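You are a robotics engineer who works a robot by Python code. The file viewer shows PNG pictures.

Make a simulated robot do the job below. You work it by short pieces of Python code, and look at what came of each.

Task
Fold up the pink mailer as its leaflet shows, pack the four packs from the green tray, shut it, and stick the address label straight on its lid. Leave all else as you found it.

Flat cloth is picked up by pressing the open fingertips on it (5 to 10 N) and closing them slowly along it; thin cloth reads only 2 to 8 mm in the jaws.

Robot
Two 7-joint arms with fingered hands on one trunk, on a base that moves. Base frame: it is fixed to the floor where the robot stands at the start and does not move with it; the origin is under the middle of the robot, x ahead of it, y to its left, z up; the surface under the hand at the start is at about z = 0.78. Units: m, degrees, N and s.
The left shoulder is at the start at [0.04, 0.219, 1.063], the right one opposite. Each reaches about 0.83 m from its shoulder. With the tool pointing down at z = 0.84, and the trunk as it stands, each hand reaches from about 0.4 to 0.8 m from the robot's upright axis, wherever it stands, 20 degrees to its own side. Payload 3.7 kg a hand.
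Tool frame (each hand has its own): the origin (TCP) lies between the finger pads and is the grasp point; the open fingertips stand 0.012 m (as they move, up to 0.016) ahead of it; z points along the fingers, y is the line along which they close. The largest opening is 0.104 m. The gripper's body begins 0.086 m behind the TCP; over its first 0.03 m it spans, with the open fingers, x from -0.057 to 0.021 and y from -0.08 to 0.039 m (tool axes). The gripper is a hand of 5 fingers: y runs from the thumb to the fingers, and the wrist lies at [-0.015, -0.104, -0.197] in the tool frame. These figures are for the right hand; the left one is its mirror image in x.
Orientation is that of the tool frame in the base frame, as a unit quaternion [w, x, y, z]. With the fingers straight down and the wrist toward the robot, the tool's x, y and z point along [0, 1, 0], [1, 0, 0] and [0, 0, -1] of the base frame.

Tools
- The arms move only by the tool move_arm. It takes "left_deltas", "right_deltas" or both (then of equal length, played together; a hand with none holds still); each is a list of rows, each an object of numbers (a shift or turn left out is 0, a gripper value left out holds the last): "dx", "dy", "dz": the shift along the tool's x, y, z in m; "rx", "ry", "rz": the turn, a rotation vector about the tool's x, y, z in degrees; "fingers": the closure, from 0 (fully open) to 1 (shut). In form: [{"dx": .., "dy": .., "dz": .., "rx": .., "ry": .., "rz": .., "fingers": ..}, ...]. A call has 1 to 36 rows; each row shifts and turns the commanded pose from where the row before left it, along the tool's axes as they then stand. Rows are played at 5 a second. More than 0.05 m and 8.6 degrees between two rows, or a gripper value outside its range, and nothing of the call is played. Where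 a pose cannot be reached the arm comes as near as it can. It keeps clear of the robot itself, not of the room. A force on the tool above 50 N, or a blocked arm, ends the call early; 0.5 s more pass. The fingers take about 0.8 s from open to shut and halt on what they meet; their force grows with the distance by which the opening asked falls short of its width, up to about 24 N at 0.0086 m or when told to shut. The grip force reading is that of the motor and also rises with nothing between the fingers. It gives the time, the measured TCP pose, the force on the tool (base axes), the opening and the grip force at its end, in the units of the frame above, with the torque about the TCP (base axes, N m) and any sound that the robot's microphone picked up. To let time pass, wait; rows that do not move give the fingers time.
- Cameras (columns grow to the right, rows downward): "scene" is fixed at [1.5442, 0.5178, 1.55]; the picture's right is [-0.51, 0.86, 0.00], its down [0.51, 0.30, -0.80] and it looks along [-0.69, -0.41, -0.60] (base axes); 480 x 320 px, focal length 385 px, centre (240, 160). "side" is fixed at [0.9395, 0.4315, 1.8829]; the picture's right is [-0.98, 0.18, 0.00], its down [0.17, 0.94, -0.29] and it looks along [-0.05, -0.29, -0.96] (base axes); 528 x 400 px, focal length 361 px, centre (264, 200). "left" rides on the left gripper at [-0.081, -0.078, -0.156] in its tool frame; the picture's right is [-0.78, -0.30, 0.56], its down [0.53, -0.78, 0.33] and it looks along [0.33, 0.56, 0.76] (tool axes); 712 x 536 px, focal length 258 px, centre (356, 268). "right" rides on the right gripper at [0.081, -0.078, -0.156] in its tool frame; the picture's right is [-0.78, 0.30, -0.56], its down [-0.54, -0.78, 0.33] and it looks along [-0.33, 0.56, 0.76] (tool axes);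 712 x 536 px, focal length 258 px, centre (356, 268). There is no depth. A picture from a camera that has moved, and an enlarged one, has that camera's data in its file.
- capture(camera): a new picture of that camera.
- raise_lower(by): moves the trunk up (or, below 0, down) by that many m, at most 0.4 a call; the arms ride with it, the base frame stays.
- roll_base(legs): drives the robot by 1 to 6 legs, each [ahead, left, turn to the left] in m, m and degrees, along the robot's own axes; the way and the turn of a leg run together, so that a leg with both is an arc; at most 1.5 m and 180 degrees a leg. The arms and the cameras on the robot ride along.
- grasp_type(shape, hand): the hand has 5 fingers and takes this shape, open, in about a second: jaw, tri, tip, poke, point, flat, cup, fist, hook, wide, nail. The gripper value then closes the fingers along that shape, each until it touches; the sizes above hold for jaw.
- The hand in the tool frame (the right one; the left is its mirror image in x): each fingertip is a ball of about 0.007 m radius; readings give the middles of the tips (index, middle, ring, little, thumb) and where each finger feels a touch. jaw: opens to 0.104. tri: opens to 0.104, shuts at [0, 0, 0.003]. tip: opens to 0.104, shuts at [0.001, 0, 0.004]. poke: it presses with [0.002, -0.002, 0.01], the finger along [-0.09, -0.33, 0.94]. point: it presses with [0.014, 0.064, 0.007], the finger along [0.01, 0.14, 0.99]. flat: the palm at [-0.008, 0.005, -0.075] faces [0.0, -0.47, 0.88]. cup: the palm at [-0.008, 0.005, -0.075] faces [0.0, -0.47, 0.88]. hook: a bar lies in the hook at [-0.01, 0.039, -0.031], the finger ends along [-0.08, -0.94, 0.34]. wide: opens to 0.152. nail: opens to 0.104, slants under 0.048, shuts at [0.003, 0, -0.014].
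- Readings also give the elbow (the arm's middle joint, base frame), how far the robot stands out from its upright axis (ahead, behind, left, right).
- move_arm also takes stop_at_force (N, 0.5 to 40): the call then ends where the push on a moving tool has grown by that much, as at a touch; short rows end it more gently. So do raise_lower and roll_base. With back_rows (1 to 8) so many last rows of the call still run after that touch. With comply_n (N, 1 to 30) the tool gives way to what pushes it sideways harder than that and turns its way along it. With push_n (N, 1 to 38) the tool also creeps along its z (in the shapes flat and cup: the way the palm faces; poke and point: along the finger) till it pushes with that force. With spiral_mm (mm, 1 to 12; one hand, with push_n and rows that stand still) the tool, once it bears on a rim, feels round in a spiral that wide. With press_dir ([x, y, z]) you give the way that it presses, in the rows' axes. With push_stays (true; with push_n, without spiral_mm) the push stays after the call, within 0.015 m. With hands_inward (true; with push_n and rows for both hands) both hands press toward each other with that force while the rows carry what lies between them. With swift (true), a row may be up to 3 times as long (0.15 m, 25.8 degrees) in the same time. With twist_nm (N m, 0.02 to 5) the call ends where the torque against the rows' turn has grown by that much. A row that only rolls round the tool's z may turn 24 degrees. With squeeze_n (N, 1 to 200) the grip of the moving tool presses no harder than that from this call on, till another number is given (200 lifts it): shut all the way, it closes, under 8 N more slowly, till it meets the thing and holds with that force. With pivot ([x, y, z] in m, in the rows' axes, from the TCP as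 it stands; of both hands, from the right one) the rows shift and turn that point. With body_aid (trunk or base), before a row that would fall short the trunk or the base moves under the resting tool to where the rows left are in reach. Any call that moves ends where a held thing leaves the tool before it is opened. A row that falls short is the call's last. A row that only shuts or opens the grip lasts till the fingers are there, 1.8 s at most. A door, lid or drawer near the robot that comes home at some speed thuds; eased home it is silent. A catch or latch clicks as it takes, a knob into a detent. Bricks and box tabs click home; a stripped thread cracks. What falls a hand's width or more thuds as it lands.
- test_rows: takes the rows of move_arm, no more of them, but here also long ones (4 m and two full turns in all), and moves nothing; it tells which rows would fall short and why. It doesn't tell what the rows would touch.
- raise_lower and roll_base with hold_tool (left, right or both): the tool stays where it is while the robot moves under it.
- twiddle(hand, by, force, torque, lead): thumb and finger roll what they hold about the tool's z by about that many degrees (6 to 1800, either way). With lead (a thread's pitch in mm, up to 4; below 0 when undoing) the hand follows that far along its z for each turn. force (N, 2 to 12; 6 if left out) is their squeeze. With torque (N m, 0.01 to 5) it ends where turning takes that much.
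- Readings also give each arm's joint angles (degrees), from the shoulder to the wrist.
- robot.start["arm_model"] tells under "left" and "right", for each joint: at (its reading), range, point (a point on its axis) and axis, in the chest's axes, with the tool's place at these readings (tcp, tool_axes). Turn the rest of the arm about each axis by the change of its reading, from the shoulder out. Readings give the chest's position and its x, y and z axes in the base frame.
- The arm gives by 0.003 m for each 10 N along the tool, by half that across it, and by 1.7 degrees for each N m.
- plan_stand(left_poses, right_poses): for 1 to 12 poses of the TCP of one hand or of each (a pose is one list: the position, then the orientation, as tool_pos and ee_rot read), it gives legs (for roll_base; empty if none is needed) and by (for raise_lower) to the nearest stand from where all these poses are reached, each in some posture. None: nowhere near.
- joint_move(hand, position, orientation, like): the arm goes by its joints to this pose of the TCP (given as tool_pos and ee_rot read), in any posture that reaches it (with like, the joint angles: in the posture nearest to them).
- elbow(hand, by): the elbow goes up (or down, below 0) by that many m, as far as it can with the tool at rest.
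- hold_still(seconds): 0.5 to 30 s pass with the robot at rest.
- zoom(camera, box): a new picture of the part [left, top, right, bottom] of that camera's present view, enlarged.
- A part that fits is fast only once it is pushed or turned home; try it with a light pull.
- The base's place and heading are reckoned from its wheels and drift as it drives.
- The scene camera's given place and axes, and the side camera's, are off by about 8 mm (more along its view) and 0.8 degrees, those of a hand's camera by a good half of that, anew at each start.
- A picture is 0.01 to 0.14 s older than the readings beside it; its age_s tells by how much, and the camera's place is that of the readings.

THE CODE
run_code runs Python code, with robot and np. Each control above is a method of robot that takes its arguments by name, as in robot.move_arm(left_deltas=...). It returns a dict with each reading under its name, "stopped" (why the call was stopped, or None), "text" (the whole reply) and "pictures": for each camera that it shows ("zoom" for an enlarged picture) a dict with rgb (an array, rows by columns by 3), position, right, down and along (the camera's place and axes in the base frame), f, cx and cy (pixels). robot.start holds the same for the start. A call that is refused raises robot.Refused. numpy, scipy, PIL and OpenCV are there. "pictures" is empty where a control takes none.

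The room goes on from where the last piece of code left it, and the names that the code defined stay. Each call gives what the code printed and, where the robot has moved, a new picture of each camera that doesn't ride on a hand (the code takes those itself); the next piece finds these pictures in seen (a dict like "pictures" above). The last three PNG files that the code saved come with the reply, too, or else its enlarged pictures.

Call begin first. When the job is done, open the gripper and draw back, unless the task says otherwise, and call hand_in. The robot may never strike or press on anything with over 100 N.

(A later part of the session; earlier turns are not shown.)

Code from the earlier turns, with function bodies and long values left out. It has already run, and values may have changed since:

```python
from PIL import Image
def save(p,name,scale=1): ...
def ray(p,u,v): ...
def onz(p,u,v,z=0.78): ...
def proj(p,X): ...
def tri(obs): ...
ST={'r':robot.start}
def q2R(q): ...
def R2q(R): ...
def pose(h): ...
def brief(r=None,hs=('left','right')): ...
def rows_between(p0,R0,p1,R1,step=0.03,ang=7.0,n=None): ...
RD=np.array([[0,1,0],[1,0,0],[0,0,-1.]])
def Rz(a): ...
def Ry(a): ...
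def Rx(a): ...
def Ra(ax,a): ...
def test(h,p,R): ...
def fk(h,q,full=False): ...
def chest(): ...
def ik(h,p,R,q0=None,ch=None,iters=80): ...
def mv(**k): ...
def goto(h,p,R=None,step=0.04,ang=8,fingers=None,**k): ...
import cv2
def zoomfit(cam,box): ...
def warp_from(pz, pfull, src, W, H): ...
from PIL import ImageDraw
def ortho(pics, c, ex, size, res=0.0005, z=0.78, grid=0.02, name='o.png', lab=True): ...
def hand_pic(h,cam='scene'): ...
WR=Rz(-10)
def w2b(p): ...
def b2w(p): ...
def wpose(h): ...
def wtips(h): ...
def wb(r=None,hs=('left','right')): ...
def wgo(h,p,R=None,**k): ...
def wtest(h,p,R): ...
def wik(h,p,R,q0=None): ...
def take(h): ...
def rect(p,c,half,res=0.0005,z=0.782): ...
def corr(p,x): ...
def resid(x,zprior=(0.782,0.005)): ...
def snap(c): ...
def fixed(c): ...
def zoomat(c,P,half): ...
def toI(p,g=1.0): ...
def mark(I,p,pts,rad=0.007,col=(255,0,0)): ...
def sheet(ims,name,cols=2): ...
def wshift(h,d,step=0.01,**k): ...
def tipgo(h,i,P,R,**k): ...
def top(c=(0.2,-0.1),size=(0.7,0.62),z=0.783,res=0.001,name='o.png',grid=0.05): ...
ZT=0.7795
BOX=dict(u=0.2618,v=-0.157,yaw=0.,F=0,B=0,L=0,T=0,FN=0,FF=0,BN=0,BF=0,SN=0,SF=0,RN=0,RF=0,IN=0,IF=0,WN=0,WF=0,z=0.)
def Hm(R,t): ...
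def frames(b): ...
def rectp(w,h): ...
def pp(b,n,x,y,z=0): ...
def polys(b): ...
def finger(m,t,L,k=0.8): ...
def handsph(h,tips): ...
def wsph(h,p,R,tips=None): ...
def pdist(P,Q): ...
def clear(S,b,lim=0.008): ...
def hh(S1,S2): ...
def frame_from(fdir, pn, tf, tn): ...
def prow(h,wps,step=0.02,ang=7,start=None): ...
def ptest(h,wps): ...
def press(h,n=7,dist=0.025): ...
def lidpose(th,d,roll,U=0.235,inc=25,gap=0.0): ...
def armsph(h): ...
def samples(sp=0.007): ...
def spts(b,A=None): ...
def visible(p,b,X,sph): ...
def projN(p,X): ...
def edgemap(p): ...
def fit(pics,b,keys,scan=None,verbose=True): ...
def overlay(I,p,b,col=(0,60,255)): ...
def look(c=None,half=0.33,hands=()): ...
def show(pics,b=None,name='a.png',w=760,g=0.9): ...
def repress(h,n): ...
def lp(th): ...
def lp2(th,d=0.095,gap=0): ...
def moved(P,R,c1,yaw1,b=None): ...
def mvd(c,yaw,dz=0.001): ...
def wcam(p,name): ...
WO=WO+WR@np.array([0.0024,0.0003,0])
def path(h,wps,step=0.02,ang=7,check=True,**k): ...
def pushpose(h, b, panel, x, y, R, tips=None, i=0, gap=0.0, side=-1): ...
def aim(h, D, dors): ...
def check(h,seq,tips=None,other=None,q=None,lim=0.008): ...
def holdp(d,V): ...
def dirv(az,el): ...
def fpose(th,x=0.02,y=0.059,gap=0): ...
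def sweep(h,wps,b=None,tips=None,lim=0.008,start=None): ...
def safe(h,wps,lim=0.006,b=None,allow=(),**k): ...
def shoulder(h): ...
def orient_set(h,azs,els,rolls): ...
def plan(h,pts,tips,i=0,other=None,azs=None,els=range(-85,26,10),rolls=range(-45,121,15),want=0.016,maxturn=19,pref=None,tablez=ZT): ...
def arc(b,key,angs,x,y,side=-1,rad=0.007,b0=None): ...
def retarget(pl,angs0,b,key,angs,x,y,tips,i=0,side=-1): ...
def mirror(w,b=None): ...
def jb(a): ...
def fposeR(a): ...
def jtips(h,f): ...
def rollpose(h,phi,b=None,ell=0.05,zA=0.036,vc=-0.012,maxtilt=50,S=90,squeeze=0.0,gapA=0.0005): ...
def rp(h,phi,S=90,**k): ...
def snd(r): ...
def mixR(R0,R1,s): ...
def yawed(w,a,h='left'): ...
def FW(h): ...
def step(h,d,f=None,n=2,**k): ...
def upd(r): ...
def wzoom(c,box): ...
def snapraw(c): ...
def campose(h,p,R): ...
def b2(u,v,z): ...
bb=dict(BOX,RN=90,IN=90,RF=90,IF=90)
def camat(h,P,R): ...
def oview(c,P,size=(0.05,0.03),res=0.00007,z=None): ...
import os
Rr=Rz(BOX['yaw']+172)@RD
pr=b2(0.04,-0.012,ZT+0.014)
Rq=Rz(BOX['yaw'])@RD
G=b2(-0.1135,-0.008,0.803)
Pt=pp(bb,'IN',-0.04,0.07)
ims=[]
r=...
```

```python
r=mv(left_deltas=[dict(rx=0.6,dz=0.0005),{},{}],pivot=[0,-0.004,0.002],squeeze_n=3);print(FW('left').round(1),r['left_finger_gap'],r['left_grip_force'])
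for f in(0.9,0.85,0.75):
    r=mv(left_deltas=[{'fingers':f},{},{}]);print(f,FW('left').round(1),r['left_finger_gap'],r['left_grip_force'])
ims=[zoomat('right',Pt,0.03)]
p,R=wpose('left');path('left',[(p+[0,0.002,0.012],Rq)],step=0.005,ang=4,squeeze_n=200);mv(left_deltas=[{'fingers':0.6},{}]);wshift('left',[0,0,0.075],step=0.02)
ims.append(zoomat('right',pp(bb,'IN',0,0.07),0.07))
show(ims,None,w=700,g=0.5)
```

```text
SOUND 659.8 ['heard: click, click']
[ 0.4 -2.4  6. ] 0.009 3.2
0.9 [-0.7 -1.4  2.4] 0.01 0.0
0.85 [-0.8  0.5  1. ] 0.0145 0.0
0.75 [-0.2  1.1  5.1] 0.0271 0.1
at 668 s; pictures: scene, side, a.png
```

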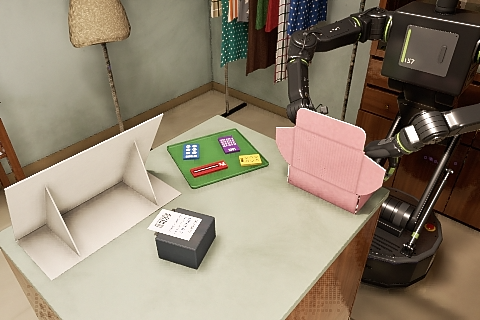

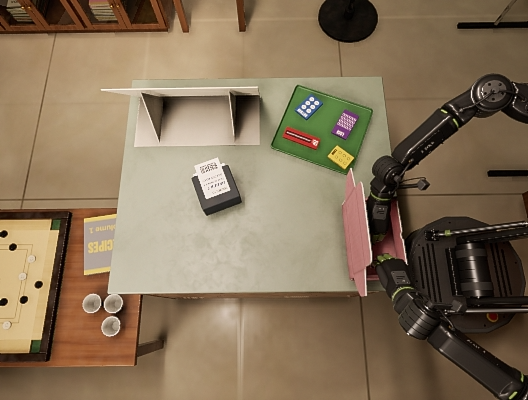

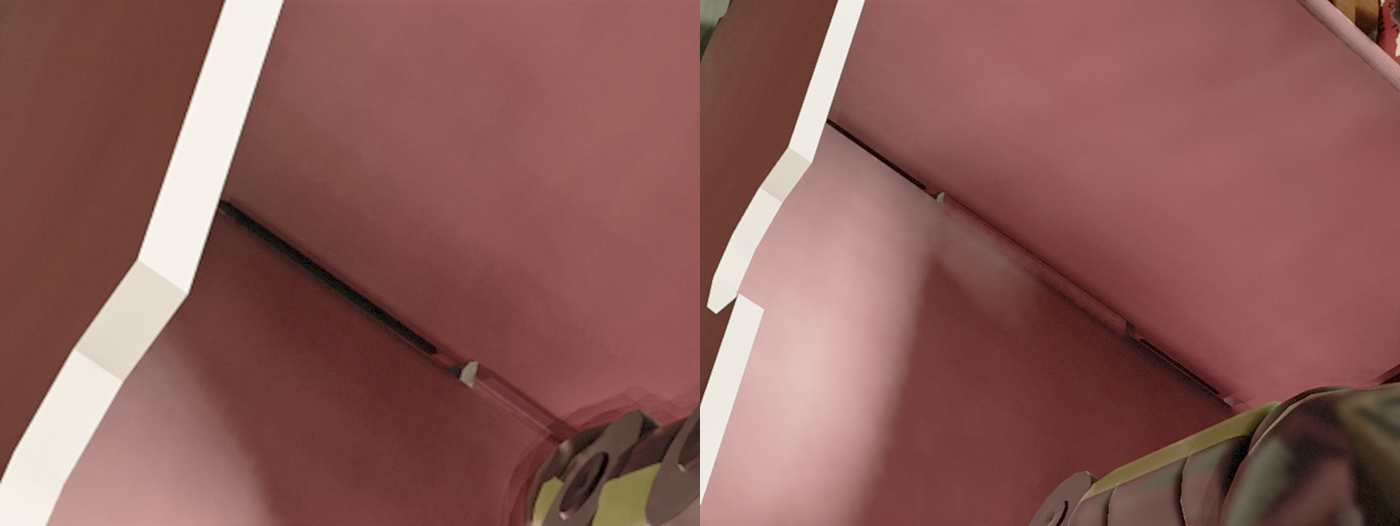

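```python
p,R=wpose('left');safe('left',[(p+[-0.01,0.12,0.03],R)])
upd(robot.grasp_type(shape='flat',hand='left'));mv(left_deltas=[{'fingers':0},{},{}])
pics=look(half=0.25,hands=('left','right'));b=fit(pics,dict(BOX),['u','v','yaw']);BOX.update(b)
def padpose(h,tilt=20,back=0.014,hgt=0.018):
    sg=-1 if h=='left' else 1;R=Rz(BOX['yaw']+(0 if h=='left' else 180))@RD@Rx(-tilt)
    t=np.array(ST['r'][h+'_fingertips'][1]);return b2(sg*(0.108-back),-0.005,0.8545+hgt)-R@t,R
p,R=padpose('left');print(R[:,2],wik('left',p,R)[:2])
safe('left',[(p+[0,0.02,0.03],R),(p,R)])
ims=[zoomat('right',Pt,0.03)]
r=wshift('left',[0,0,-0.025],step=0.002,stop_at_force=2.5);wb(r,['left'])
for k in range(12):
    r=step('left',[0,0,-0.0015],n=1);F=FW('left')
    if F[2]>16: break
wb(r,['left']);ims.append(zoomat('right',Pt,0.03));ims.append(zoomat('left',b2(-0.11,0,0.85),0.08))
r=wshift('left',[0,0,0.03],step=0.004);ims.append(zoomat('right',Pt,0.03))
show(ims,None,w=600,g=0.5)
```

```text
fit {'u': 0.1155, 'v': -0.1416, 'yaw': -88.1}
[ 0.0112 -0.3418 -0.9397] (array([ 67.529 ,  37.6543, -79.6725,  59.2204, -44.4775,  64.1127,  92.1707]), np.float64(3.1031676915590914e-16))
t 675.1 stopped: stopped in row 10 (left hand): the force on the tool changed by as much as was asked; the commanded pose now lies on the row's line, as far along as the tool got
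  left [0.0954 0.0453 0.803 ] y [ 0.03 -0.94  0.35] z [ 0.01 -0.35 -0.94] F [-0.  -0.5  2.5] gap 0.0959 grip 0.0 J [70, 37, -87, 57, -38, 62, 88]
  >> left_touch: [[-0.0117, 0.0913, -0.0223], -, [0.0326, 0.0917, -0.022], -, -]
  >> right_touch: [[0.0098, 0.034, 0.0119], -, -, -, [0.0035, -0.0364, 0.012]]
SOUND 676.0 ['heard: click, click']
t 684.3 stopped: None
  left [0.0972 0.0408 0.7967] y [ 0.02 -0.92  0.38] z [ 0.02 -0.38 -0.92] F [ 0.  -4.8 17.5] gap 0.0962 grip 0.1 J [68, 35, -85, 54, -36, 64, 84]
  >> left_touch: [[-0.0117, 0.0905, -0.0245], -, [0.0329, 0.0906, -0.0254], -, -]
  >> right_touch: [[0.0097, 0.0345, 0.0123], -, -, -, [0.004, -0.0371, 0.0122]]
at 686 s; pictures: scene, side, a.png
```

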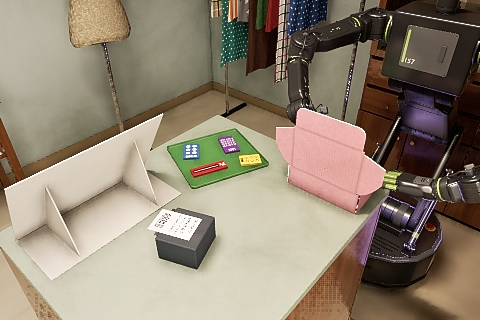

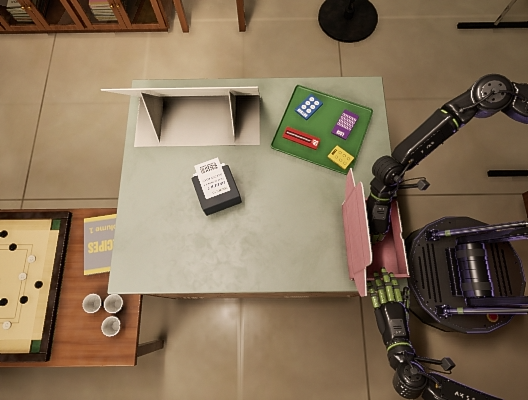

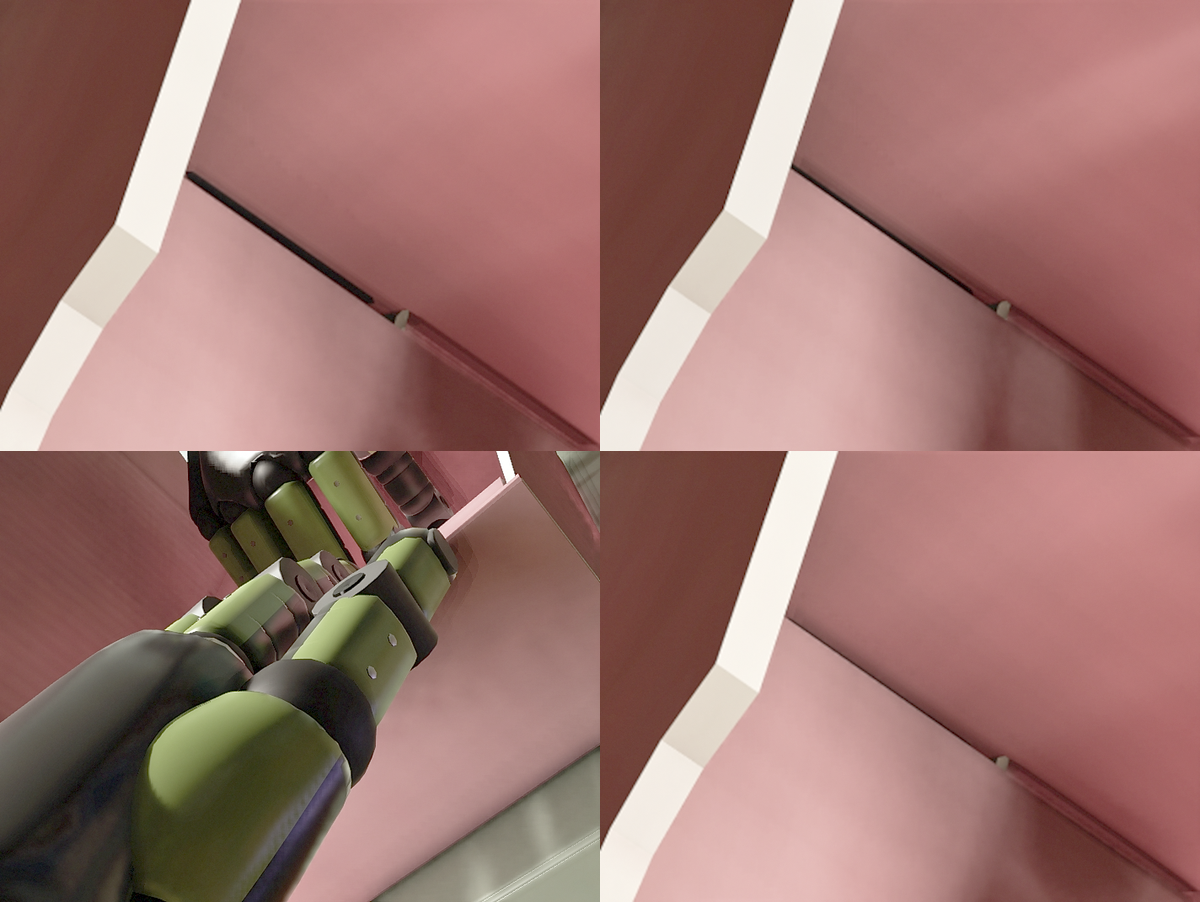

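```python
p,R=wpose('left');safe('left',[(p+[-0.02,0.03,0.07],Rz(BOX['yaw']+8)@RD)])
upd(robot.grasp_type(shape='jaw',hand='left'));mv(left_deltas=[{'fingers':0.5},{},{}])
wshift('right',[0,0,0.012],step=0.004);p,R=wpose('right');safe('right',[(p+[0,0,0.09],R),(p+[-0.02,-0.19,0.12],R)],lim=0.003)
upd(robot.grasp_type(shape='flat',hand='right'));mv(right_deltas=[{'fingers':0},{},{}])
Rl=Rz(BOX['yaw']+8)@RD;pl=b2(-0.04,-0.012,ZT+0.014)
safe('left',[(pl+[0,0.03,0.11],Rl),(pl+[0,0,0.10],Rl),(pl+[0,0,0.014],Rl)]);press('left',10)
p,R=padpose('right');safe('right',[(p+[0,-0.02,0.04],R),(p,R)])
Pr=pp(bb,'IF',0.04,0.07);ims=[zoomat('left',Pr,0.03)]
r=wshift('right',[0,0,-0.025],step=0.002,stop_at_force=2.5);wb(r,['right'])
for k in range(12):
    r=step('right',[0,0,-0.0015],n=1);F=FW('right')
    if F[2]>16: break
wb(r,['right'])
r=wshift('right',[0,0,0.03],step=0.004);ims.append(zoomat('left',Pr,0.03))
show(ims,None,w=600,g=0.5)
```

```text
t 705.9 stopped: stopped in row 11 (right hand): the force on the tool changed by as much as was asked; the commanded pose now lies on the row's line, as far along as the tool got
  right [ 0.1068 -0.3292  0.8032] y [-0.02  0.94  0.34] z [-0.01  0.34 -0.94] F [0.6 0.9 0. ] gap 0.096 grip 0.1 J [73, 35, -94, 36, -29, 80, 74]
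  >> left_touch: [-, [0.0083, 0.0323, 0.0121], -, -, [-0.003, -0.0381, 0.0121]]
  >> right_touch: [[0.0122, 0.0906, -0.0235], -, [-0.0324, 0.0906, -0.0225], -, -]
t 716.5 stopped: None
  right [ 0.1079 -0.3261  0.7966] y [-0.03  0.92  0.38] z [-0.01  0.38 -0.92] F [ 0.2  3.3 15.2] gap 0.0003 grip 0.0 J [71, 32, -92, 32, -28, 82, 71]
  >> left_touch: [[-0.0106, 0.0349, 0.0118], [0.0073, 0.0325, 0.012], -, -, [-0.0028, -0.0375, 0.0119]]
  >> right_touch: [[0.0128, 0.0921, -0.0258], -, [-0.0322, 0.0909, -0.0252], -, -]
at 719 s; pictures: scene, side, a.png
```

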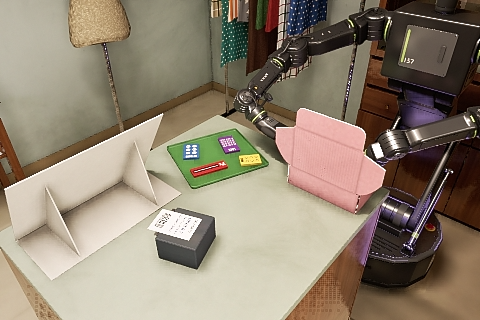

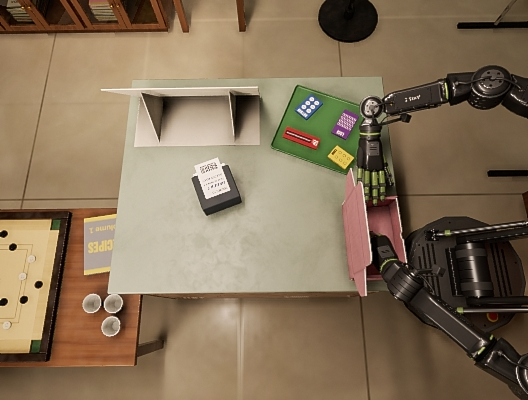

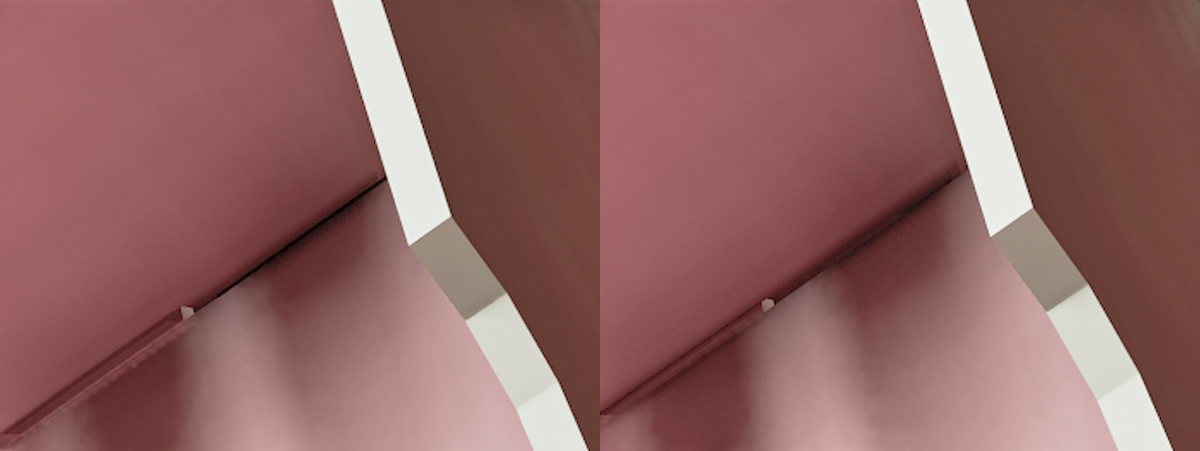

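```python
p,R=wpose('right');safe('right',[(p+[-0.03,0.0,0.09],Rz(60)@Ry(-5)@RD)])
upd(robot.grasp_type(shape='jaw',hand='right'));mv(right_deltas=[{'fingers':0},{},{}])
wshift('left',[0,0,0.012],step=0.004);p,R=wpose('left');safe('left',[(p+[0,0,0.09],R),(p+[-0.02,0.2,0.12],R)],lim=0.003)
safe('right',[([0.02,-0.55,0.96],Rz(0)@Ry(5)@RD)]);wb()
zt=zoomat('side',[0.24,-0.53,0.79],0.24);zr=snap('right');zs_=zoomat('scene',[0.24,-0.53,0.79],0.2)
ortho([zt],(0.24,-0.53),(0,-1),(0.40,0.40),res=0.0005,z=0.795,grid=0.02,name='o.png')
show([zs_,zoomat('right',[0.22,-0.5,0.79],0.2)],None,w=700)
```

```text
t 731.1 stopped: None
  left [0.0825 0.0973 0.9212] y [ 0.17 -0.99 -0.  ] z [-0.  0. -1.] F [-0.3  0.2  0.8] gap 0.0525 grip 0.1 J [94, 47, -99, 78, -55, 62, 122]
  right [ 0.0196 -0.5514  0.9605] y [ 1.   -0.01 -0.09] z [-0.09  0.01 -1.  ] F [0.5 0.1 0.2] gap 0.1013 grip 0.1 J [36, 38, 17, 100, -143, 112, 173]
at 731 s; pictures: scene, side, o.png, a.png
```

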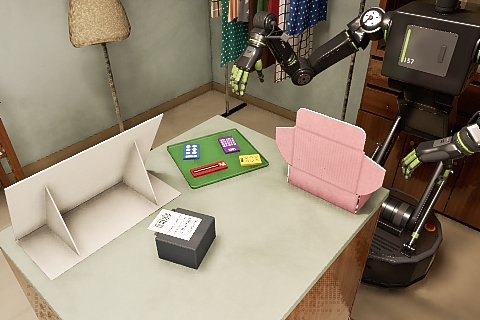

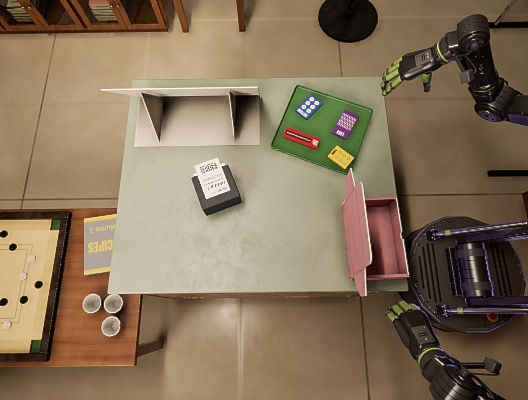

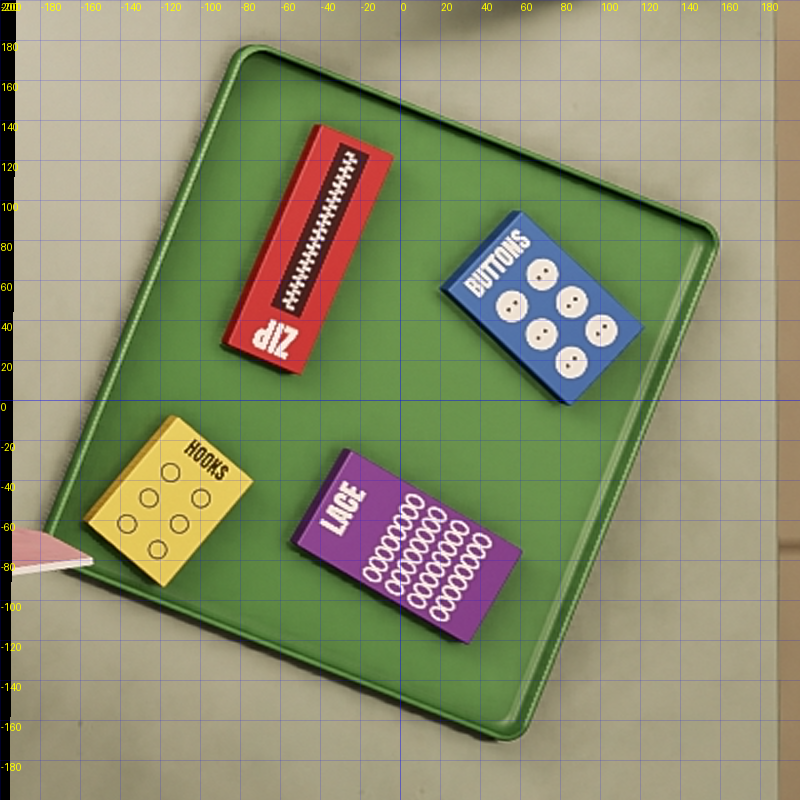

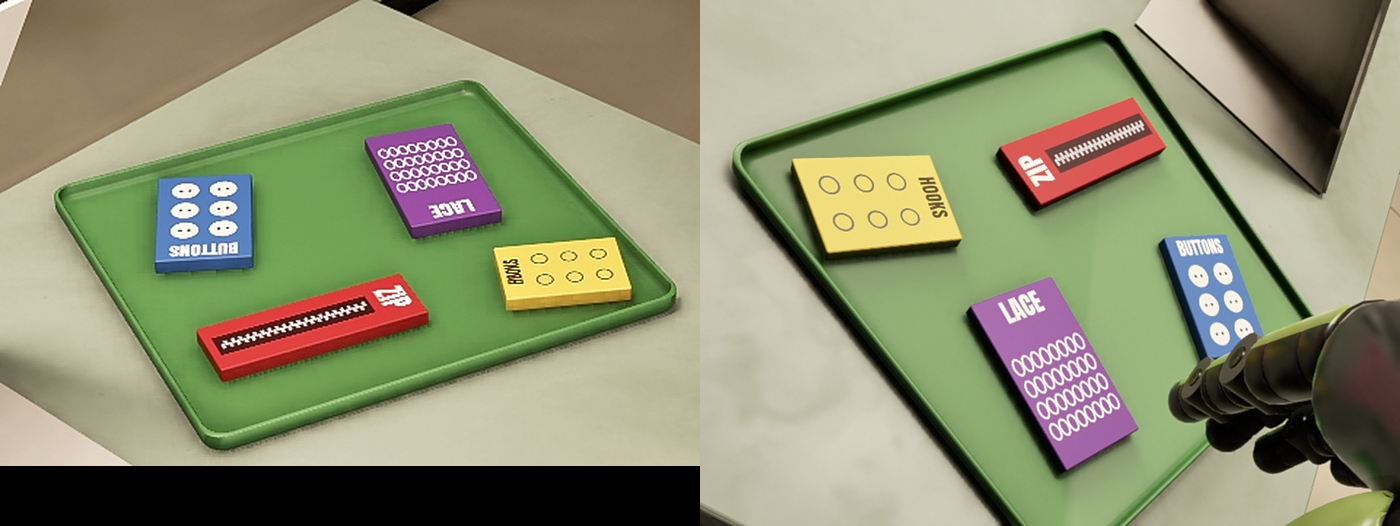

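```python
def corners(p,col):
    im=cv2.GaussianBlur(np.asarray(p['rgb']).astype(np.uint8),(0,0),0.8);hsv=cv2.cvtColor(im,cv2.COLOR_RGB2HSV);return hsv
PK={'LACE':dict(c=(0.167,-0.534),az=59.3,L=.098,W=.052),'BUTTONS':dict(c=(0.286,-0.601),az=46.4,L=.085,W=.052),'ZIP':dict(c=(0.315,-0.485),az=-22.4,L=.118,W=.040),'HOOKS':dict(c=(0.189,-0.415),az=-39.7,L=.068,W=.050)}
for k,v in PK.items():
    best=None;t,_=rect(zt,v['c'],0.02,z=0.795)
    def g(p,z,half=0.022):
        n=88;gg=(np.arange(n)-(n-1)/2)*0.0005;uu,vv=np.meshgrid(gg,-gg);c=onz(zt,*proj(zt,[*v['c'],0.795]),z)
        Xx=np.stack([c[0]+uu,c[1]+vv,np.full_like(uu,z)],-1).reshape(-1,3);uv,_=projN(p,Xx);uv=(uv-.5).reshape(n,n,2).astype(np.float32)
        return cv2.remap(cv2.cvtColor(np.asarray(p['rgb']).astype(np.uint8),cv2.COLOR_RGB2GRAY),uv[...,0],uv[...,1],cv2.INTER_LINEAR).astype(np.float32)
    sc=[(float(cv2.matchTemplate(g(zs_,z),g(zt,z)[3:-3,3:-3],cv2.TM_CCOEFF_NORMED).max()),z) for z in np.arange(0.780,0.81,0.001)];print(k,max(sc))
safe('left',[([0.0,0.22,0.95],Rz(-45)@Ry(-15)@RD),([-0.12,0.38,0.95],Rz(0)@Ry(-25)@RD)])
P=[-0.03,-0.55,1.0];R=Ry(-20)@RD;q=wik('right',P,R,[60,60,-60,120,50,-60,60]);print(q)
r=upd(robot.joint_move(hand='right',position=w2b(P).tolist(),orientation=R2q(WR@R),like=q[0].tolist()));wb(r)
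```

```text
LACE (0.9410591721534729, np.float64(0.79))
BUTTONS (0.9763067960739136, np.float64(0.791))
ZIP (0.959733784198761, np.float64(0.791))
HOOKS (0.9003057479858398, np.float64(0.791))
(array([ 54.8173, 109.2776, -59.2465, 122.5368,  69.4048, -28.8142,  34.1167]), np.float64(2.435541875787129e-16), np.float64(2.6402989101167307e-14), array([-0.0702, -0.0784,  1.1888]))
t 740.6 stopped: None
  left [-0.1216  0.3806  0.9505] y [ 0.9  -0.    0.43] z [ 0.43 -0.   -0.9 ] F [ 0.   0.4 -0.2] gap 0.0525 grip 0.1 J [46, 127, -80, 128, -76, -8, 172]
  right [-0.0318 -0.5488  1.0019] y [ 0.94 -0.    0.35] z [ 0.35  0.   -0.94] F [ 0.5 -0.1 -0.2] gap 0.1013 grip 0.0 J [51, 111, -57, 123, 69, -27, 36]
at 741 s; pictures: scene, side
```

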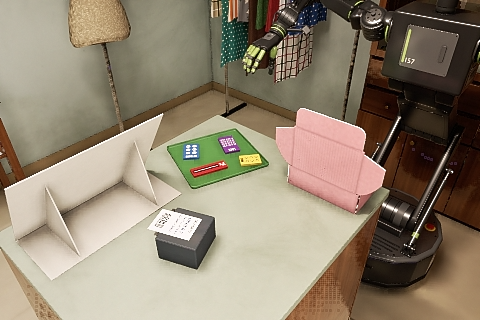

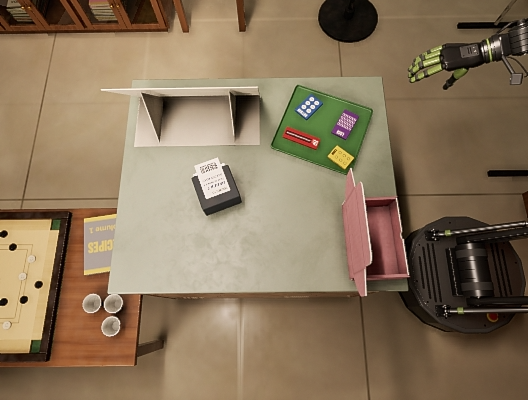

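```python
r=upd(robot.roll_base(legs=[[0.125,-0.235,0]]));print(r['stopped'],r['robot x, y, heading'],b2w(r['chest position']))
P=[0.0,0.12,0.97];R=Rz(-35)@Ry(-10)@RD;q=wik('left',P,R,[40,60,-40,110,60,-60,10]);print(q)
r=upd(robot.joint_move(hand='left',position=w2b(P).tolist(),orientation=R2q(WR@R),like=q[0].tolist()))
safe('right',[([0.03,-0.45,0.97],Rz(30)@Ry(-10)@RD)]);wb()
def rereg(pics_hand,keys=('u','v','yaw'),scan=None):
    global WO,WR
    b=fit(pics_hand,dict(BOX),list(keys),scan=scan)
    # box seen at b in the current W; truth is BOX: move W so that they agree
    dy=b['yaw']-BOX['yaw'];cb=w2b([b['u'],b['v'],0]);WR=WR@Rz(dy);WO=cb-WR@np.array([BOX['u'],BOX['v'],0]);print('rereg shift',np.round([b['u']-BOX['u'],b['v']-BOX['v'],dy],4))
pics=look(half=0.25,hands=('left','right'));b=fit(pics[:2],dict(BOX),['u','v','yaw','B','L','F']);BOX.update(b)
fit(pics[2:3],dict(BOX),['u','v','yaw']);fit(pics[3:],dict(BOX),['u','v','yaw']);bh=fit(pics[2:],dict(BOX),['u','v','yaw']);show(pics[2:],bh,w=600)
```

```text
None [0.1257, 0.1796, -9.8] [-0.3303 -0.3378  1.1292]
(array([ 88.5164, 112.2294, -86.1476, 110.6352, 123.3066, -56.0466, -46.1282]), np.float64(1.3597399555105182e-16), np.float64(3.1611416957337103e-14), array([0.1535, 0.7017, 1.1341]))
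Traceback (most recent call last):
  File "code95", line 5, in <module>
    safe('right',[([0.03,-0.45,0.97],Rz(30)@Ry(-10)@RD)]);wb()
    ~~~~^^^^^^^^^^^^^^^^^^^^^^^^^^^^^^^^^^^^^^^^^^^^^^^^^
  File "code43", line 18, in safe
    k.setdefault('step',0.035);k.setdefault('ang',8);return path(h,wps,**k)
                                                            ~~~~^^^^^^^^^^^
  File "code41", line 6, in path
    if 'short' in t: raise RuntimeError('NOT RUN '+t)
                     ^^^^^^^^^^^^^^^^^^^^^^^^^^^^^^^^
RuntimeError: NOT RUN right hand would fall short: row 5, 6, 7 (row 5: joint 4 at its end (1 is at the shoulder); short by 0.045 m and 4.0 degrees; the last pose is in reach with the trunk moved by -0.1 m; with body_aid the robot looks for a place from which the rows are in reach)
at 749 s; pictures: scene, side
```

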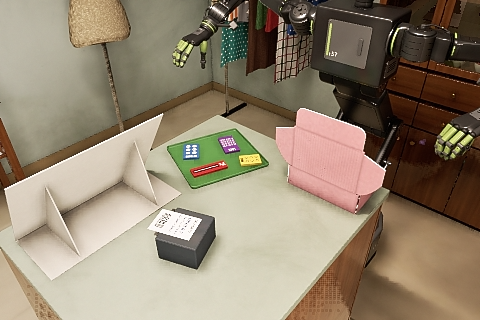

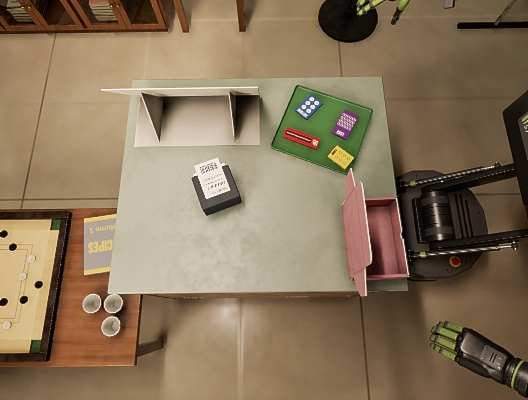

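```python
safe('right',[([0.18,-0.50,0.93],Rz(30)@Ry(-5)@RD)]);wb()
def rereg(pics_hand,keys=('u','v','yaw'),scan=None):
    global WO,WR
    b=fit(pics_hand,dict(BOX),list(keys),scan=scan)
    dy=b['yaw']-BOX['yaw'];cb=w2b([b['u'],b['v'],0]);WR=WR@Rz(dy);WO=cb-WR@np.array([BOX['u'],BOX['v'],0]);print('rereg shift',np.round([b['u']-BOX['u'],b['v']-BOX['v'],dy],4))
pics=look(half=0.25,hands=('left','right'));b=fit(pics[:2],dict(BOX),['u','v','yaw','B','L','F']);BOX.update(b)
fit(pics[2:3],dict(BOX),['u','v','yaw']);fit(pics[3:],dict(BOX),['u','v','yaw']);bh=fit(pics[2:],dict(BOX),['u','v','yaw']);show(pics[2:],bh,w=600)
```

```text
t 751.9 stopped: None
  left [0.0012 0.1208 0.9698] y [ 0.81 -0.57  0.17] z [ 0.14 -0.1  -0.98] F [ 0.5 -0.6  0.4] gap 0.0525 grip 0.1 J [88, 113, -85, 111, 123, -56, -46]
  right [ 0.183  -0.5052  0.9277] y [0.86 0.5  0.08] z [ 0.07  0.04 -1.  ] F [ 0.  -0.2 -0.5] gap 0.1013 grip 0.0 J [61, 52, -55, 112, 61, -68, 24]
fit {'u': 0.114, 'v': -0.1416, 'yaw': -88.1, 'B': 85.0, 'L': 4.1, 'F': 93.9}
fit {'u': 0.1148, 'v': -0.1442, 'yaw': -88.1}
fit {'u': 0.1127, 'v': -0.1413, 'yaw': -88.8}
fit {'u': 0.1139, 'v': -0.1434, 'yaw': -88.2}
at 752 s; pictures: scene, side, a.png
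```

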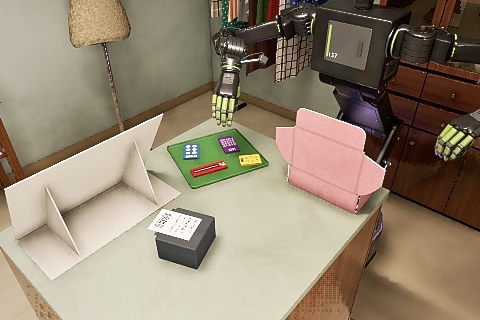

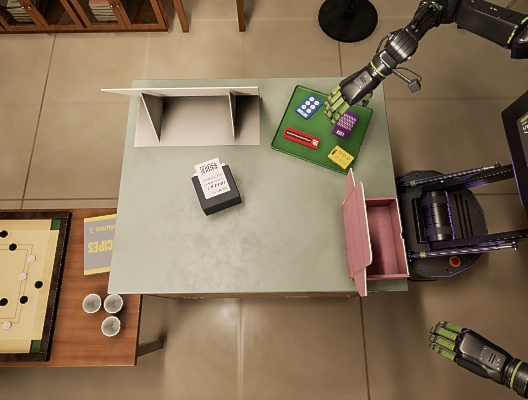

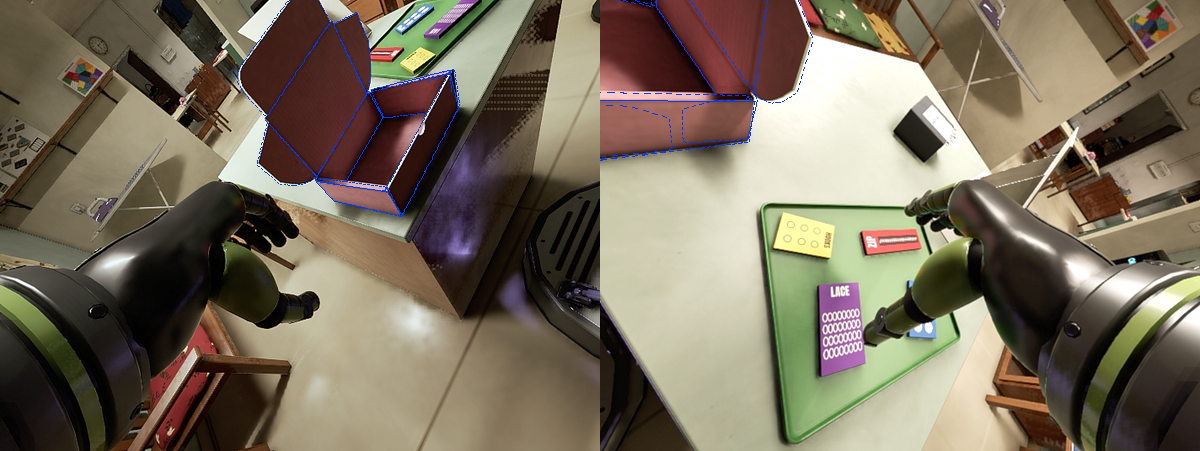

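```python
upd(robot.grasp_type(shape='tri',hand='right'));r=mv(right_deltas=[{'fingers':0.28},{},{}]);print(r['right_fingertips'],r['right_finger_gap'])
for v in PK.values(): v['c']=np.array(onz(zt,*proj(zt,[*v['c'],0.795]),0.791)[:2])
def packfit(k,pic,z=0.791):
    v=PK[k];a=np.radians(v['az']);ex=np.array([np.cos(a),np.sin(a)]);res=0.00025
    o=ortho([pic],v['c'],ex,(0.16,0.10),res=res,z=z,grid=0,name='t.png');os.remove('t.png');g=cv2.GaussianBlur(o,(0,0),1.5).astype(np.float32)
    gx=np.linalg.norm(cv2.Sobel(g,cv2.CV_32F,1,0),axis=-1);gy=np.linalg.norm(cv2.Sobel(g,cv2.CV_32F,0,1),axis=-1);H,W=gx.shape;best=(0,)
    s=np.linspace(-.45,.45,30)
    for da in np.radians(np.arange(-3,3.1,0.5)):
        c_,s_=np.cos(da),np.sin(da)
        for dx in np.arange(-0.008,0.0081,0.0005):
            for dy in np.arange(-0.008,0.0081,0.0005):
                t=0
                for P,G in((np.c_[s*v['L'],0*s+v['W']/2],gy),(np.c_[s*v['L'],0*s-v['W']/2],gy),(np.c_[0*s+v['L']/2,s*v['W']],gx),(np.c_[0*s-v['L']/2,s*v['W']],gx)):
                    x=P[:,0]*c_-P[:,1]*s_+dx;y=P[:,0]*s_+P[:,1]*c_+dy;t+=np.sqrt(G[(H/2-y/res).astype(int),(W/2+x/res).astype(int)]).mean()
                if t>best[0]: best=(t,dx,dy,da)
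    _,dx,dy,da=best;I=Image.fromarray(o);d=ImageDraw.Draw(I);c_,s_=np.cos(da),np.sin(da)
    q=[(W/2+(x*c_-y*s_+dx)/res,H/2-(x*s_+y*c_+dy)/res) for x,y in np.array([(-1,-1),(1,-1),(1,1),(-1,1),(-1,-1)])*[v['L']/2,v['W']/2]];d.line(q,fill=(0,255,255))
    print(k,'offset mm',round(dx*1000,1),round(dy*1000,1),'deg',round(np.degrees(da),1))
    return dict(v,c=v['c']+dx*ex+dy*np.array([-ex[1],ex[0]]),az=v['az']+np.degrees(da)),I
safe('right',[([0.19,-0.66,0.90],Rz(0)@RD)])
ims=[];NP={}
for k in PK:
    pic=zoomat('right',[*PK[k]['c'],0.791],0.11);NP[k],I=packfit(k,pic);ims.append(I)
sheet(ims,'a.png',2)
```

```text
[[0.0094, 0.0451, 0.0035], [-0.0092, 0.0442, 0.0053], [-0.0257, -0.0071, -0.0556], [-0.0357, -0.0084, -0.0623], [-0.0006, -0.0448, 0.0029]] 0.0753
LACE offset mm -4.0 2.5 deg 0.5
BUTTONS offset mm -4.0 0.5 deg 0.5
ZIP offset mm -1.5 -2.5 deg -1.0
HOOKS offset mm 0.0 -2.5 deg -0.5
at 756 s; pictures: scene, side, a.png
```

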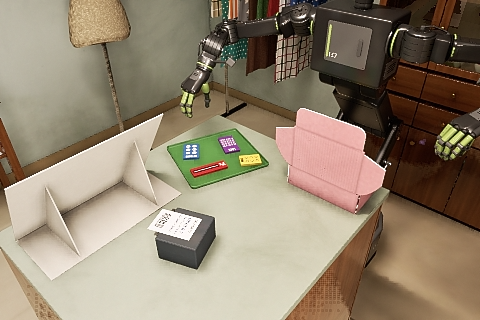

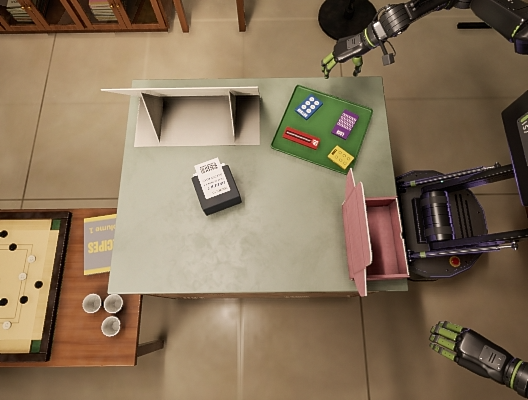

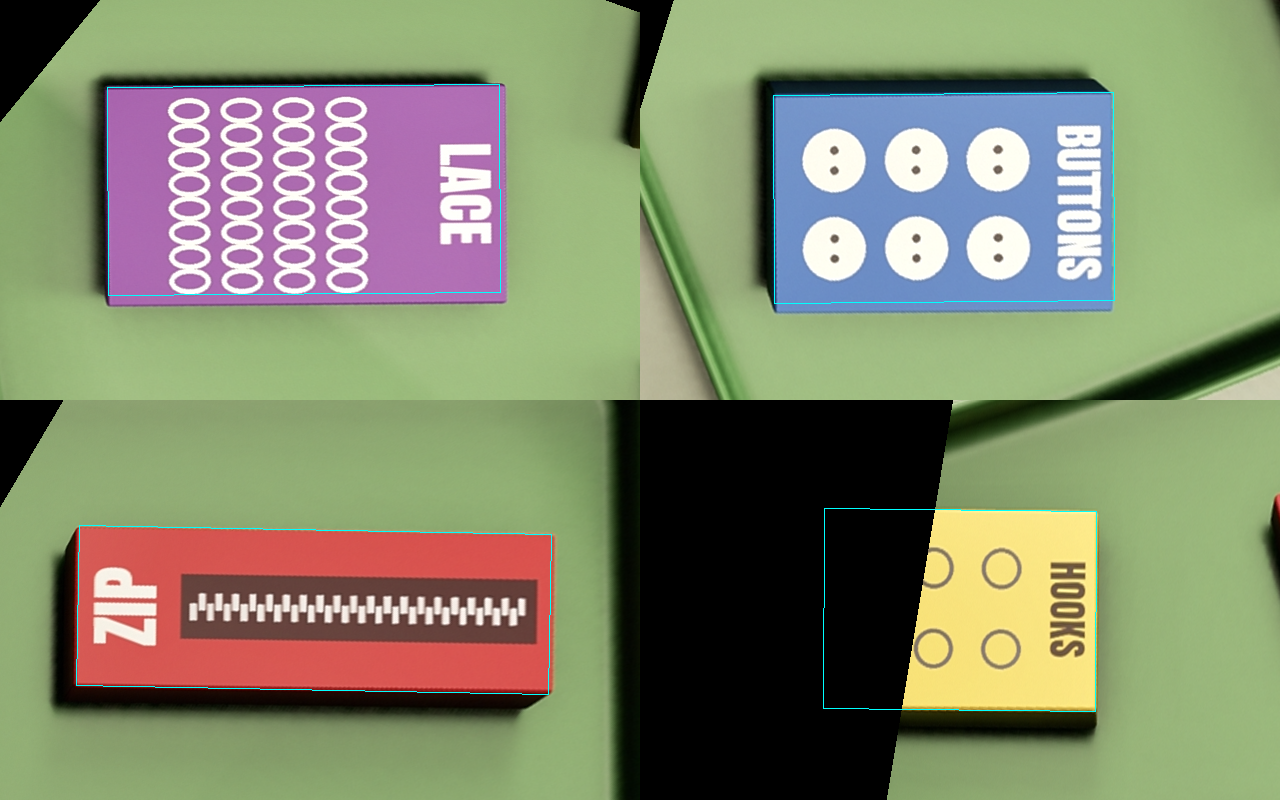

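```python
for k in('LACE','BUTTONS'):
    a=np.radians(NP[k]['az']);NP[k]['c']=NP[k]['c']-0.0013*np.array([-np.sin(a),np.cos(a)]);NP[k]['W']=0.055
def pick(k,yaz,tilt=0):
    v=NP[k];R=Rz(yaz)@RD@Ry(tilt);c=np.array([*v['c'],0]);f0=1-(v['W']+0.02)/0.104
    mv(right_deltas=[{'fingers':float(f0)},{}],squeeze_n=200)
    safe('right',[(c+[0,0,0.87],R),(c+[0,0,0.803],R)],allow=('table',))
    r=wshift('right',[0,0,-0.016],step=0.002,stop_at_force=2.5);wb(r,['right'])
    fc=1-v['W']/0.104
    mv(right_deltas=[{'fingers':float(fc-0.06),'dz':-0.0003},{}]);r=mv(right_deltas=[{'fingers':float(min(1,fc+0.15))},{},{},{}],squeeze_n=7);wb(r,['right'])
    r=wshift('right',[0,0,0.03],step=0.006);wb(r,['right'])
    return r
r=pick('LACE',NP['LACE']['az']-90)
p,R=wpose('right');show([zoomat('right',p,0.09),zoomat('scene',p,0.12)],None,w=600)
```

```text
t 759.7 stopped: stopped in row 7 (right hand): the force on the tool changed by as much as was asked; the commanded pose now lies on the row's line, as far along as the tool got
  right [ 0.1626 -0.5393  0.7959] y [ 0.87 -0.5   0.01] z [ 0. -0. -1.] F [1.  0.6 1. ] gap 0.0753 grip 0.0 J [49, 41, -65, 110, 23, -96, 87]
t 762.3 stopped: None
  right [ 0.1622 -0.5391  0.7958] y [ 0.87 -0.5   0.  ] z [ 0. -0. -1.] F [ 0.3 -0.9  0.5] gap 0.0507 grip 6.8 J [49, 41, -65, 110, 23, -96, 87]
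  >> right_touch: [[0.0096, 0.0285, 0.0041], [-0.009, 0.0265, 0.0041], -, -, [0.0013, -0.029, 0.005]]
t 763.6 stopped: None
  right [ 0.1623 -0.5389  0.8242] y [ 0.87 -0.5   0.01] z [ 0. -0. -1.] F [ 0.3  0.4 -0.2] gap 0.0507 grip 6.9 J [51, 41, -63, 112, 26, -99, 86]
  >> right_touch: [[0.0074, 0.0275, 0.0044], [-0.0092, 0.0279, 0.0046], -, -, [-0.0002, -0.0265, 0.0023]]
at 764 s; pictures: scene, side, a.png
```

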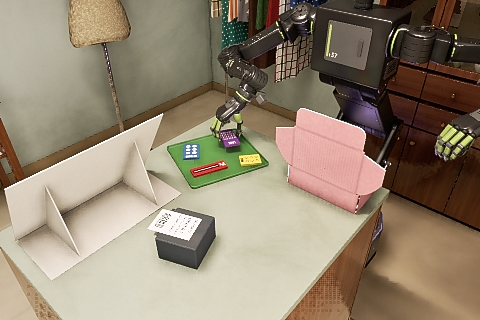

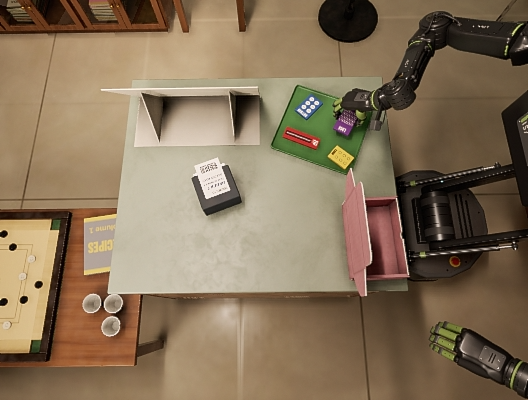

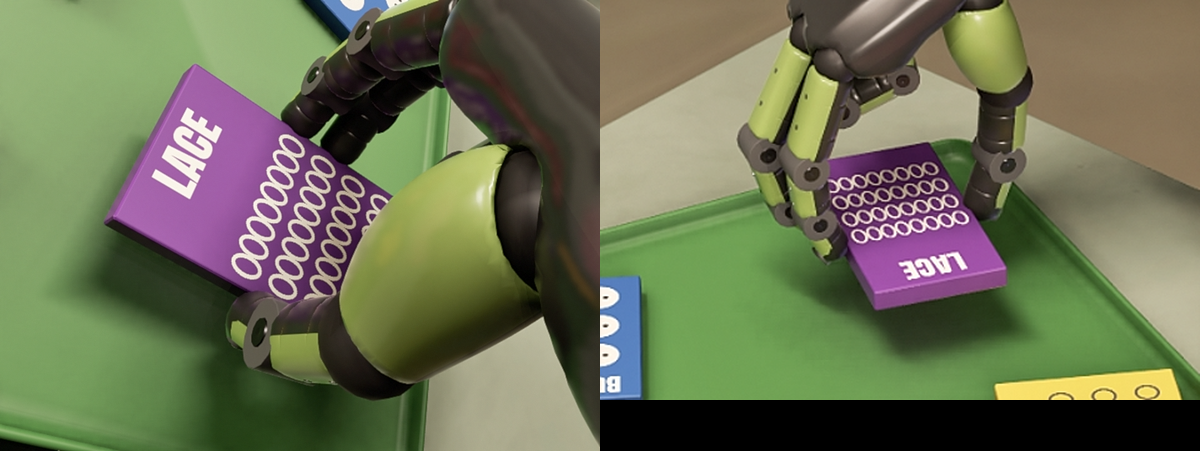

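```python
def place(k,u,v,zdown,yaw_off=-6,tilt=0):
    R=Rz(BOX['yaw']+180+yaw_off)@RD@Ry(tilt);P=b2(u,v,0);p,R0=wpose('right')
    safe('right',[(np.array([p[0],p[1],0.895]),R0),(np.array([0.12,-0.44,0.90]),mixR(R0,R,0.7)),(np.array([0.085,-0.33,0.90]),R),(P+[-0.012,0,0.895],R),(P+[0,0,0.88],R)],step=0.025,ang=6)
    assert ST['r']['right_finger_gap']>NP[k]['W']-0.008,'lost it'
    safe('right',[(P+[0,0,zdown+0.012],R)],allow=('base','table'),step=0.015,lim=0.004)
    r=wshift('right',[0,0,-0.02],step=0.002,stop_at_force=2.2);wb(r,['right'])
    f=1-(NP[k]['W']+0.010)/0.104
    mv(right_deltas=[{'fingers':float(f)},{},{}]);wshift('right',[0,0,0.012],step=0.004);wshift('right',[-0.008,0,0.09],step=0.02);wb(hs=['right'])
place('LACE',-0.038,0.004,0.796)
show([zoomat('right',b2(0,0,0.79),0.14),zoomat('left',b2(0,0,0.79),0.16)],None,w=600,g=0.7)
```

```text
t 775.6 stopped: stopped in row 9 (right hand): the force on the tool changed by as much as was asked; the commanded pose now lies on the row's line, as far along as the tool got
  right [ 0.1145 -0.1022  0.7953] y [0.07 1.   0.  ] z [ 0.  0. -1.] F [-0.3  0.2  1.2] gap 0.0498 grip 6.8 J [70, -11, -87, 58, 83, -50, -22]
  >> right_touch: [[0.0078, 0.0266, 0.005], [-0.01, 0.0281, 0.0056], -, -, [-0.0006, -0.0273, 0.0041]]
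t 779.8 stopped: None
  right [ 0.1079 -0.1028  0.8971] y [0.07 1.   0.  ] z [ 0.  0. -1.] F [-0.5  0.5  0.5] gap 0.0642 grip 0.1 J [81, -8, -85, 67, 88, -56, -13]
at 780 s; pictures: scene, side, a.png
```

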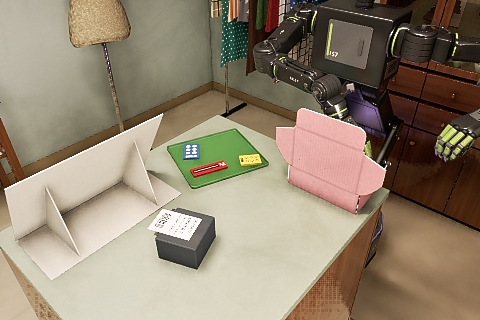

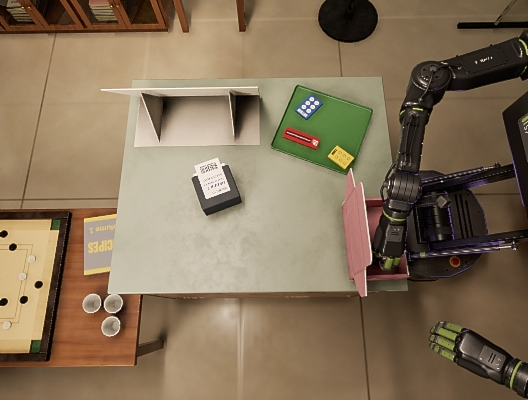

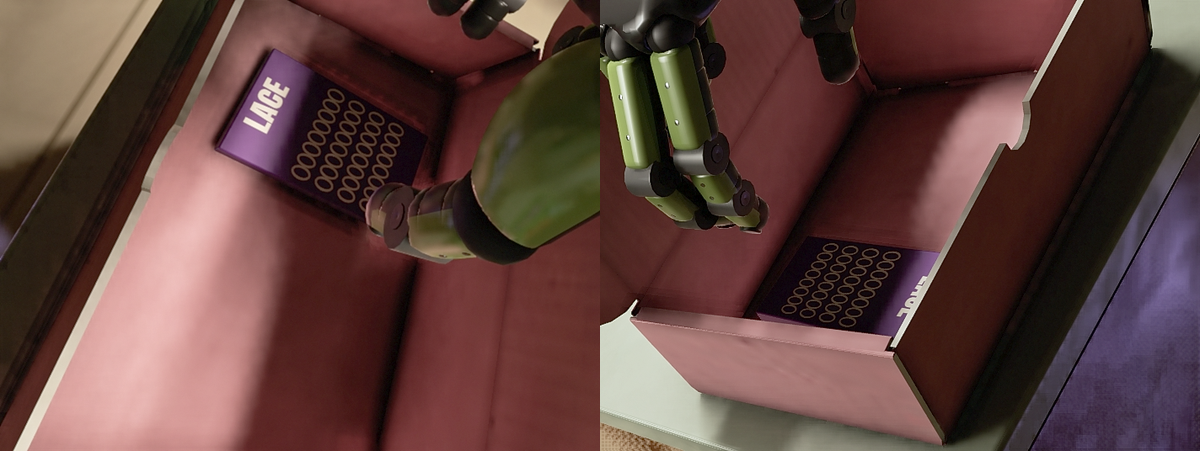

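```python
def leave(R1):
    p,R=wpose('right');safe('right',[(np.array([0.085,-0.33,0.905]),R),(np.array([0.13,-0.45,0.90]),mixR(R,R1,0.35)),(np.array([0.2,-0.52,0.89]),R1)])
leave(Rz(NP['BUTTONS']['az']-90)@RD)
r=pick('BUTTONS',NP['BUTTONS']['az']-90)
assert r['right_finger_gap']>0.045
place('BUTTONS',0.041,0.004,0.796)
show([zoomat('right',b2(0,0,0.79),0.14),zoomat('side',b2(0,0,0.79),0.2)],None,w=600,g=0.7)
```

```text
t 790.0 stopped: stopped in row 7 (right hand): the force on the tool changed by as much as was asked; the commanded pose now lies on the row's line, as far along as the tool got
  right [ 0.2847 -0.605   0.7968] y [ 0.73 -0.68  0.  ] z [-0. -0. -1.] F [-0.2 -0.6  1.1] gap 0.0732 grip 0.2 J [72, 36, -86, 76, 40, -79, 91]
  >> right_touch: [-, [-0.0134, 0.0446, 0.012], -, -, -]
t 792.3 stopped: None
  right [ 0.2841 -0.6049  0.7961] y [ 0.73 -0.68 -0.  ] z [-0. -0. -1.] F [ 1.1 -0.4  0.3] gap 0.0512 grip 6.8 J [72, 36, -86, 76, 40, -79, 91]
  >> right_touch: [[0.0093, 0.0291, 0.0036], [-0.0087, 0.0275, 0.0045], -, -, [0.0, -0.0275, 0.0028]]
t 793.7 stopped: None
  right [ 0.283  -0.6051  0.8244] y [ 0.73 -0.68 -0.  ] z [-0. -0. -1.] F [-0.4 -0.7 -0.3] gap 0.0508 grip 7.3 J [74, 37, -84, 79, 41, -82, 90]
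  >> right_touch: [[0.0089, 0.0274, 0.0038], [-0.0077, 0.0282, 0.004], -, -, [0.0, -0.0275, 0.0033]]
t 804.5 stopped: stopped in row 9 (right hand): the force on the tool changed by as much as was asked; the commanded pose now lies on the row's line, as far along as the tool got
  right [ 0.1184 -0.182   0.7951] y [ 0.07  1.   -0.  ] z [ 0. -0. -1.] F [-0.3 -0.9  0.7] gap 0.0503 grip 6.8 J [72, 4, -90, 74, 84, -48, -20]
  >> right_touch: [[0.0099, 0.0281, 0.006], [-0.009, 0.0268, 0.0031], -, -, [0.0, -0.0276, 0.0034]]
t 808.9 stopped: None
  right [ 0.1107 -0.1824  0.8953] y [ 0.07  1.   -0.  ] z [ 0. -0. -1.] F [ 0.2 -0.3  0.5] gap 0.064 grip 0.1 J [81, 6, -85, 82, 88, -57, -13]
at 809 s; pictures: scene, side, a.png
```

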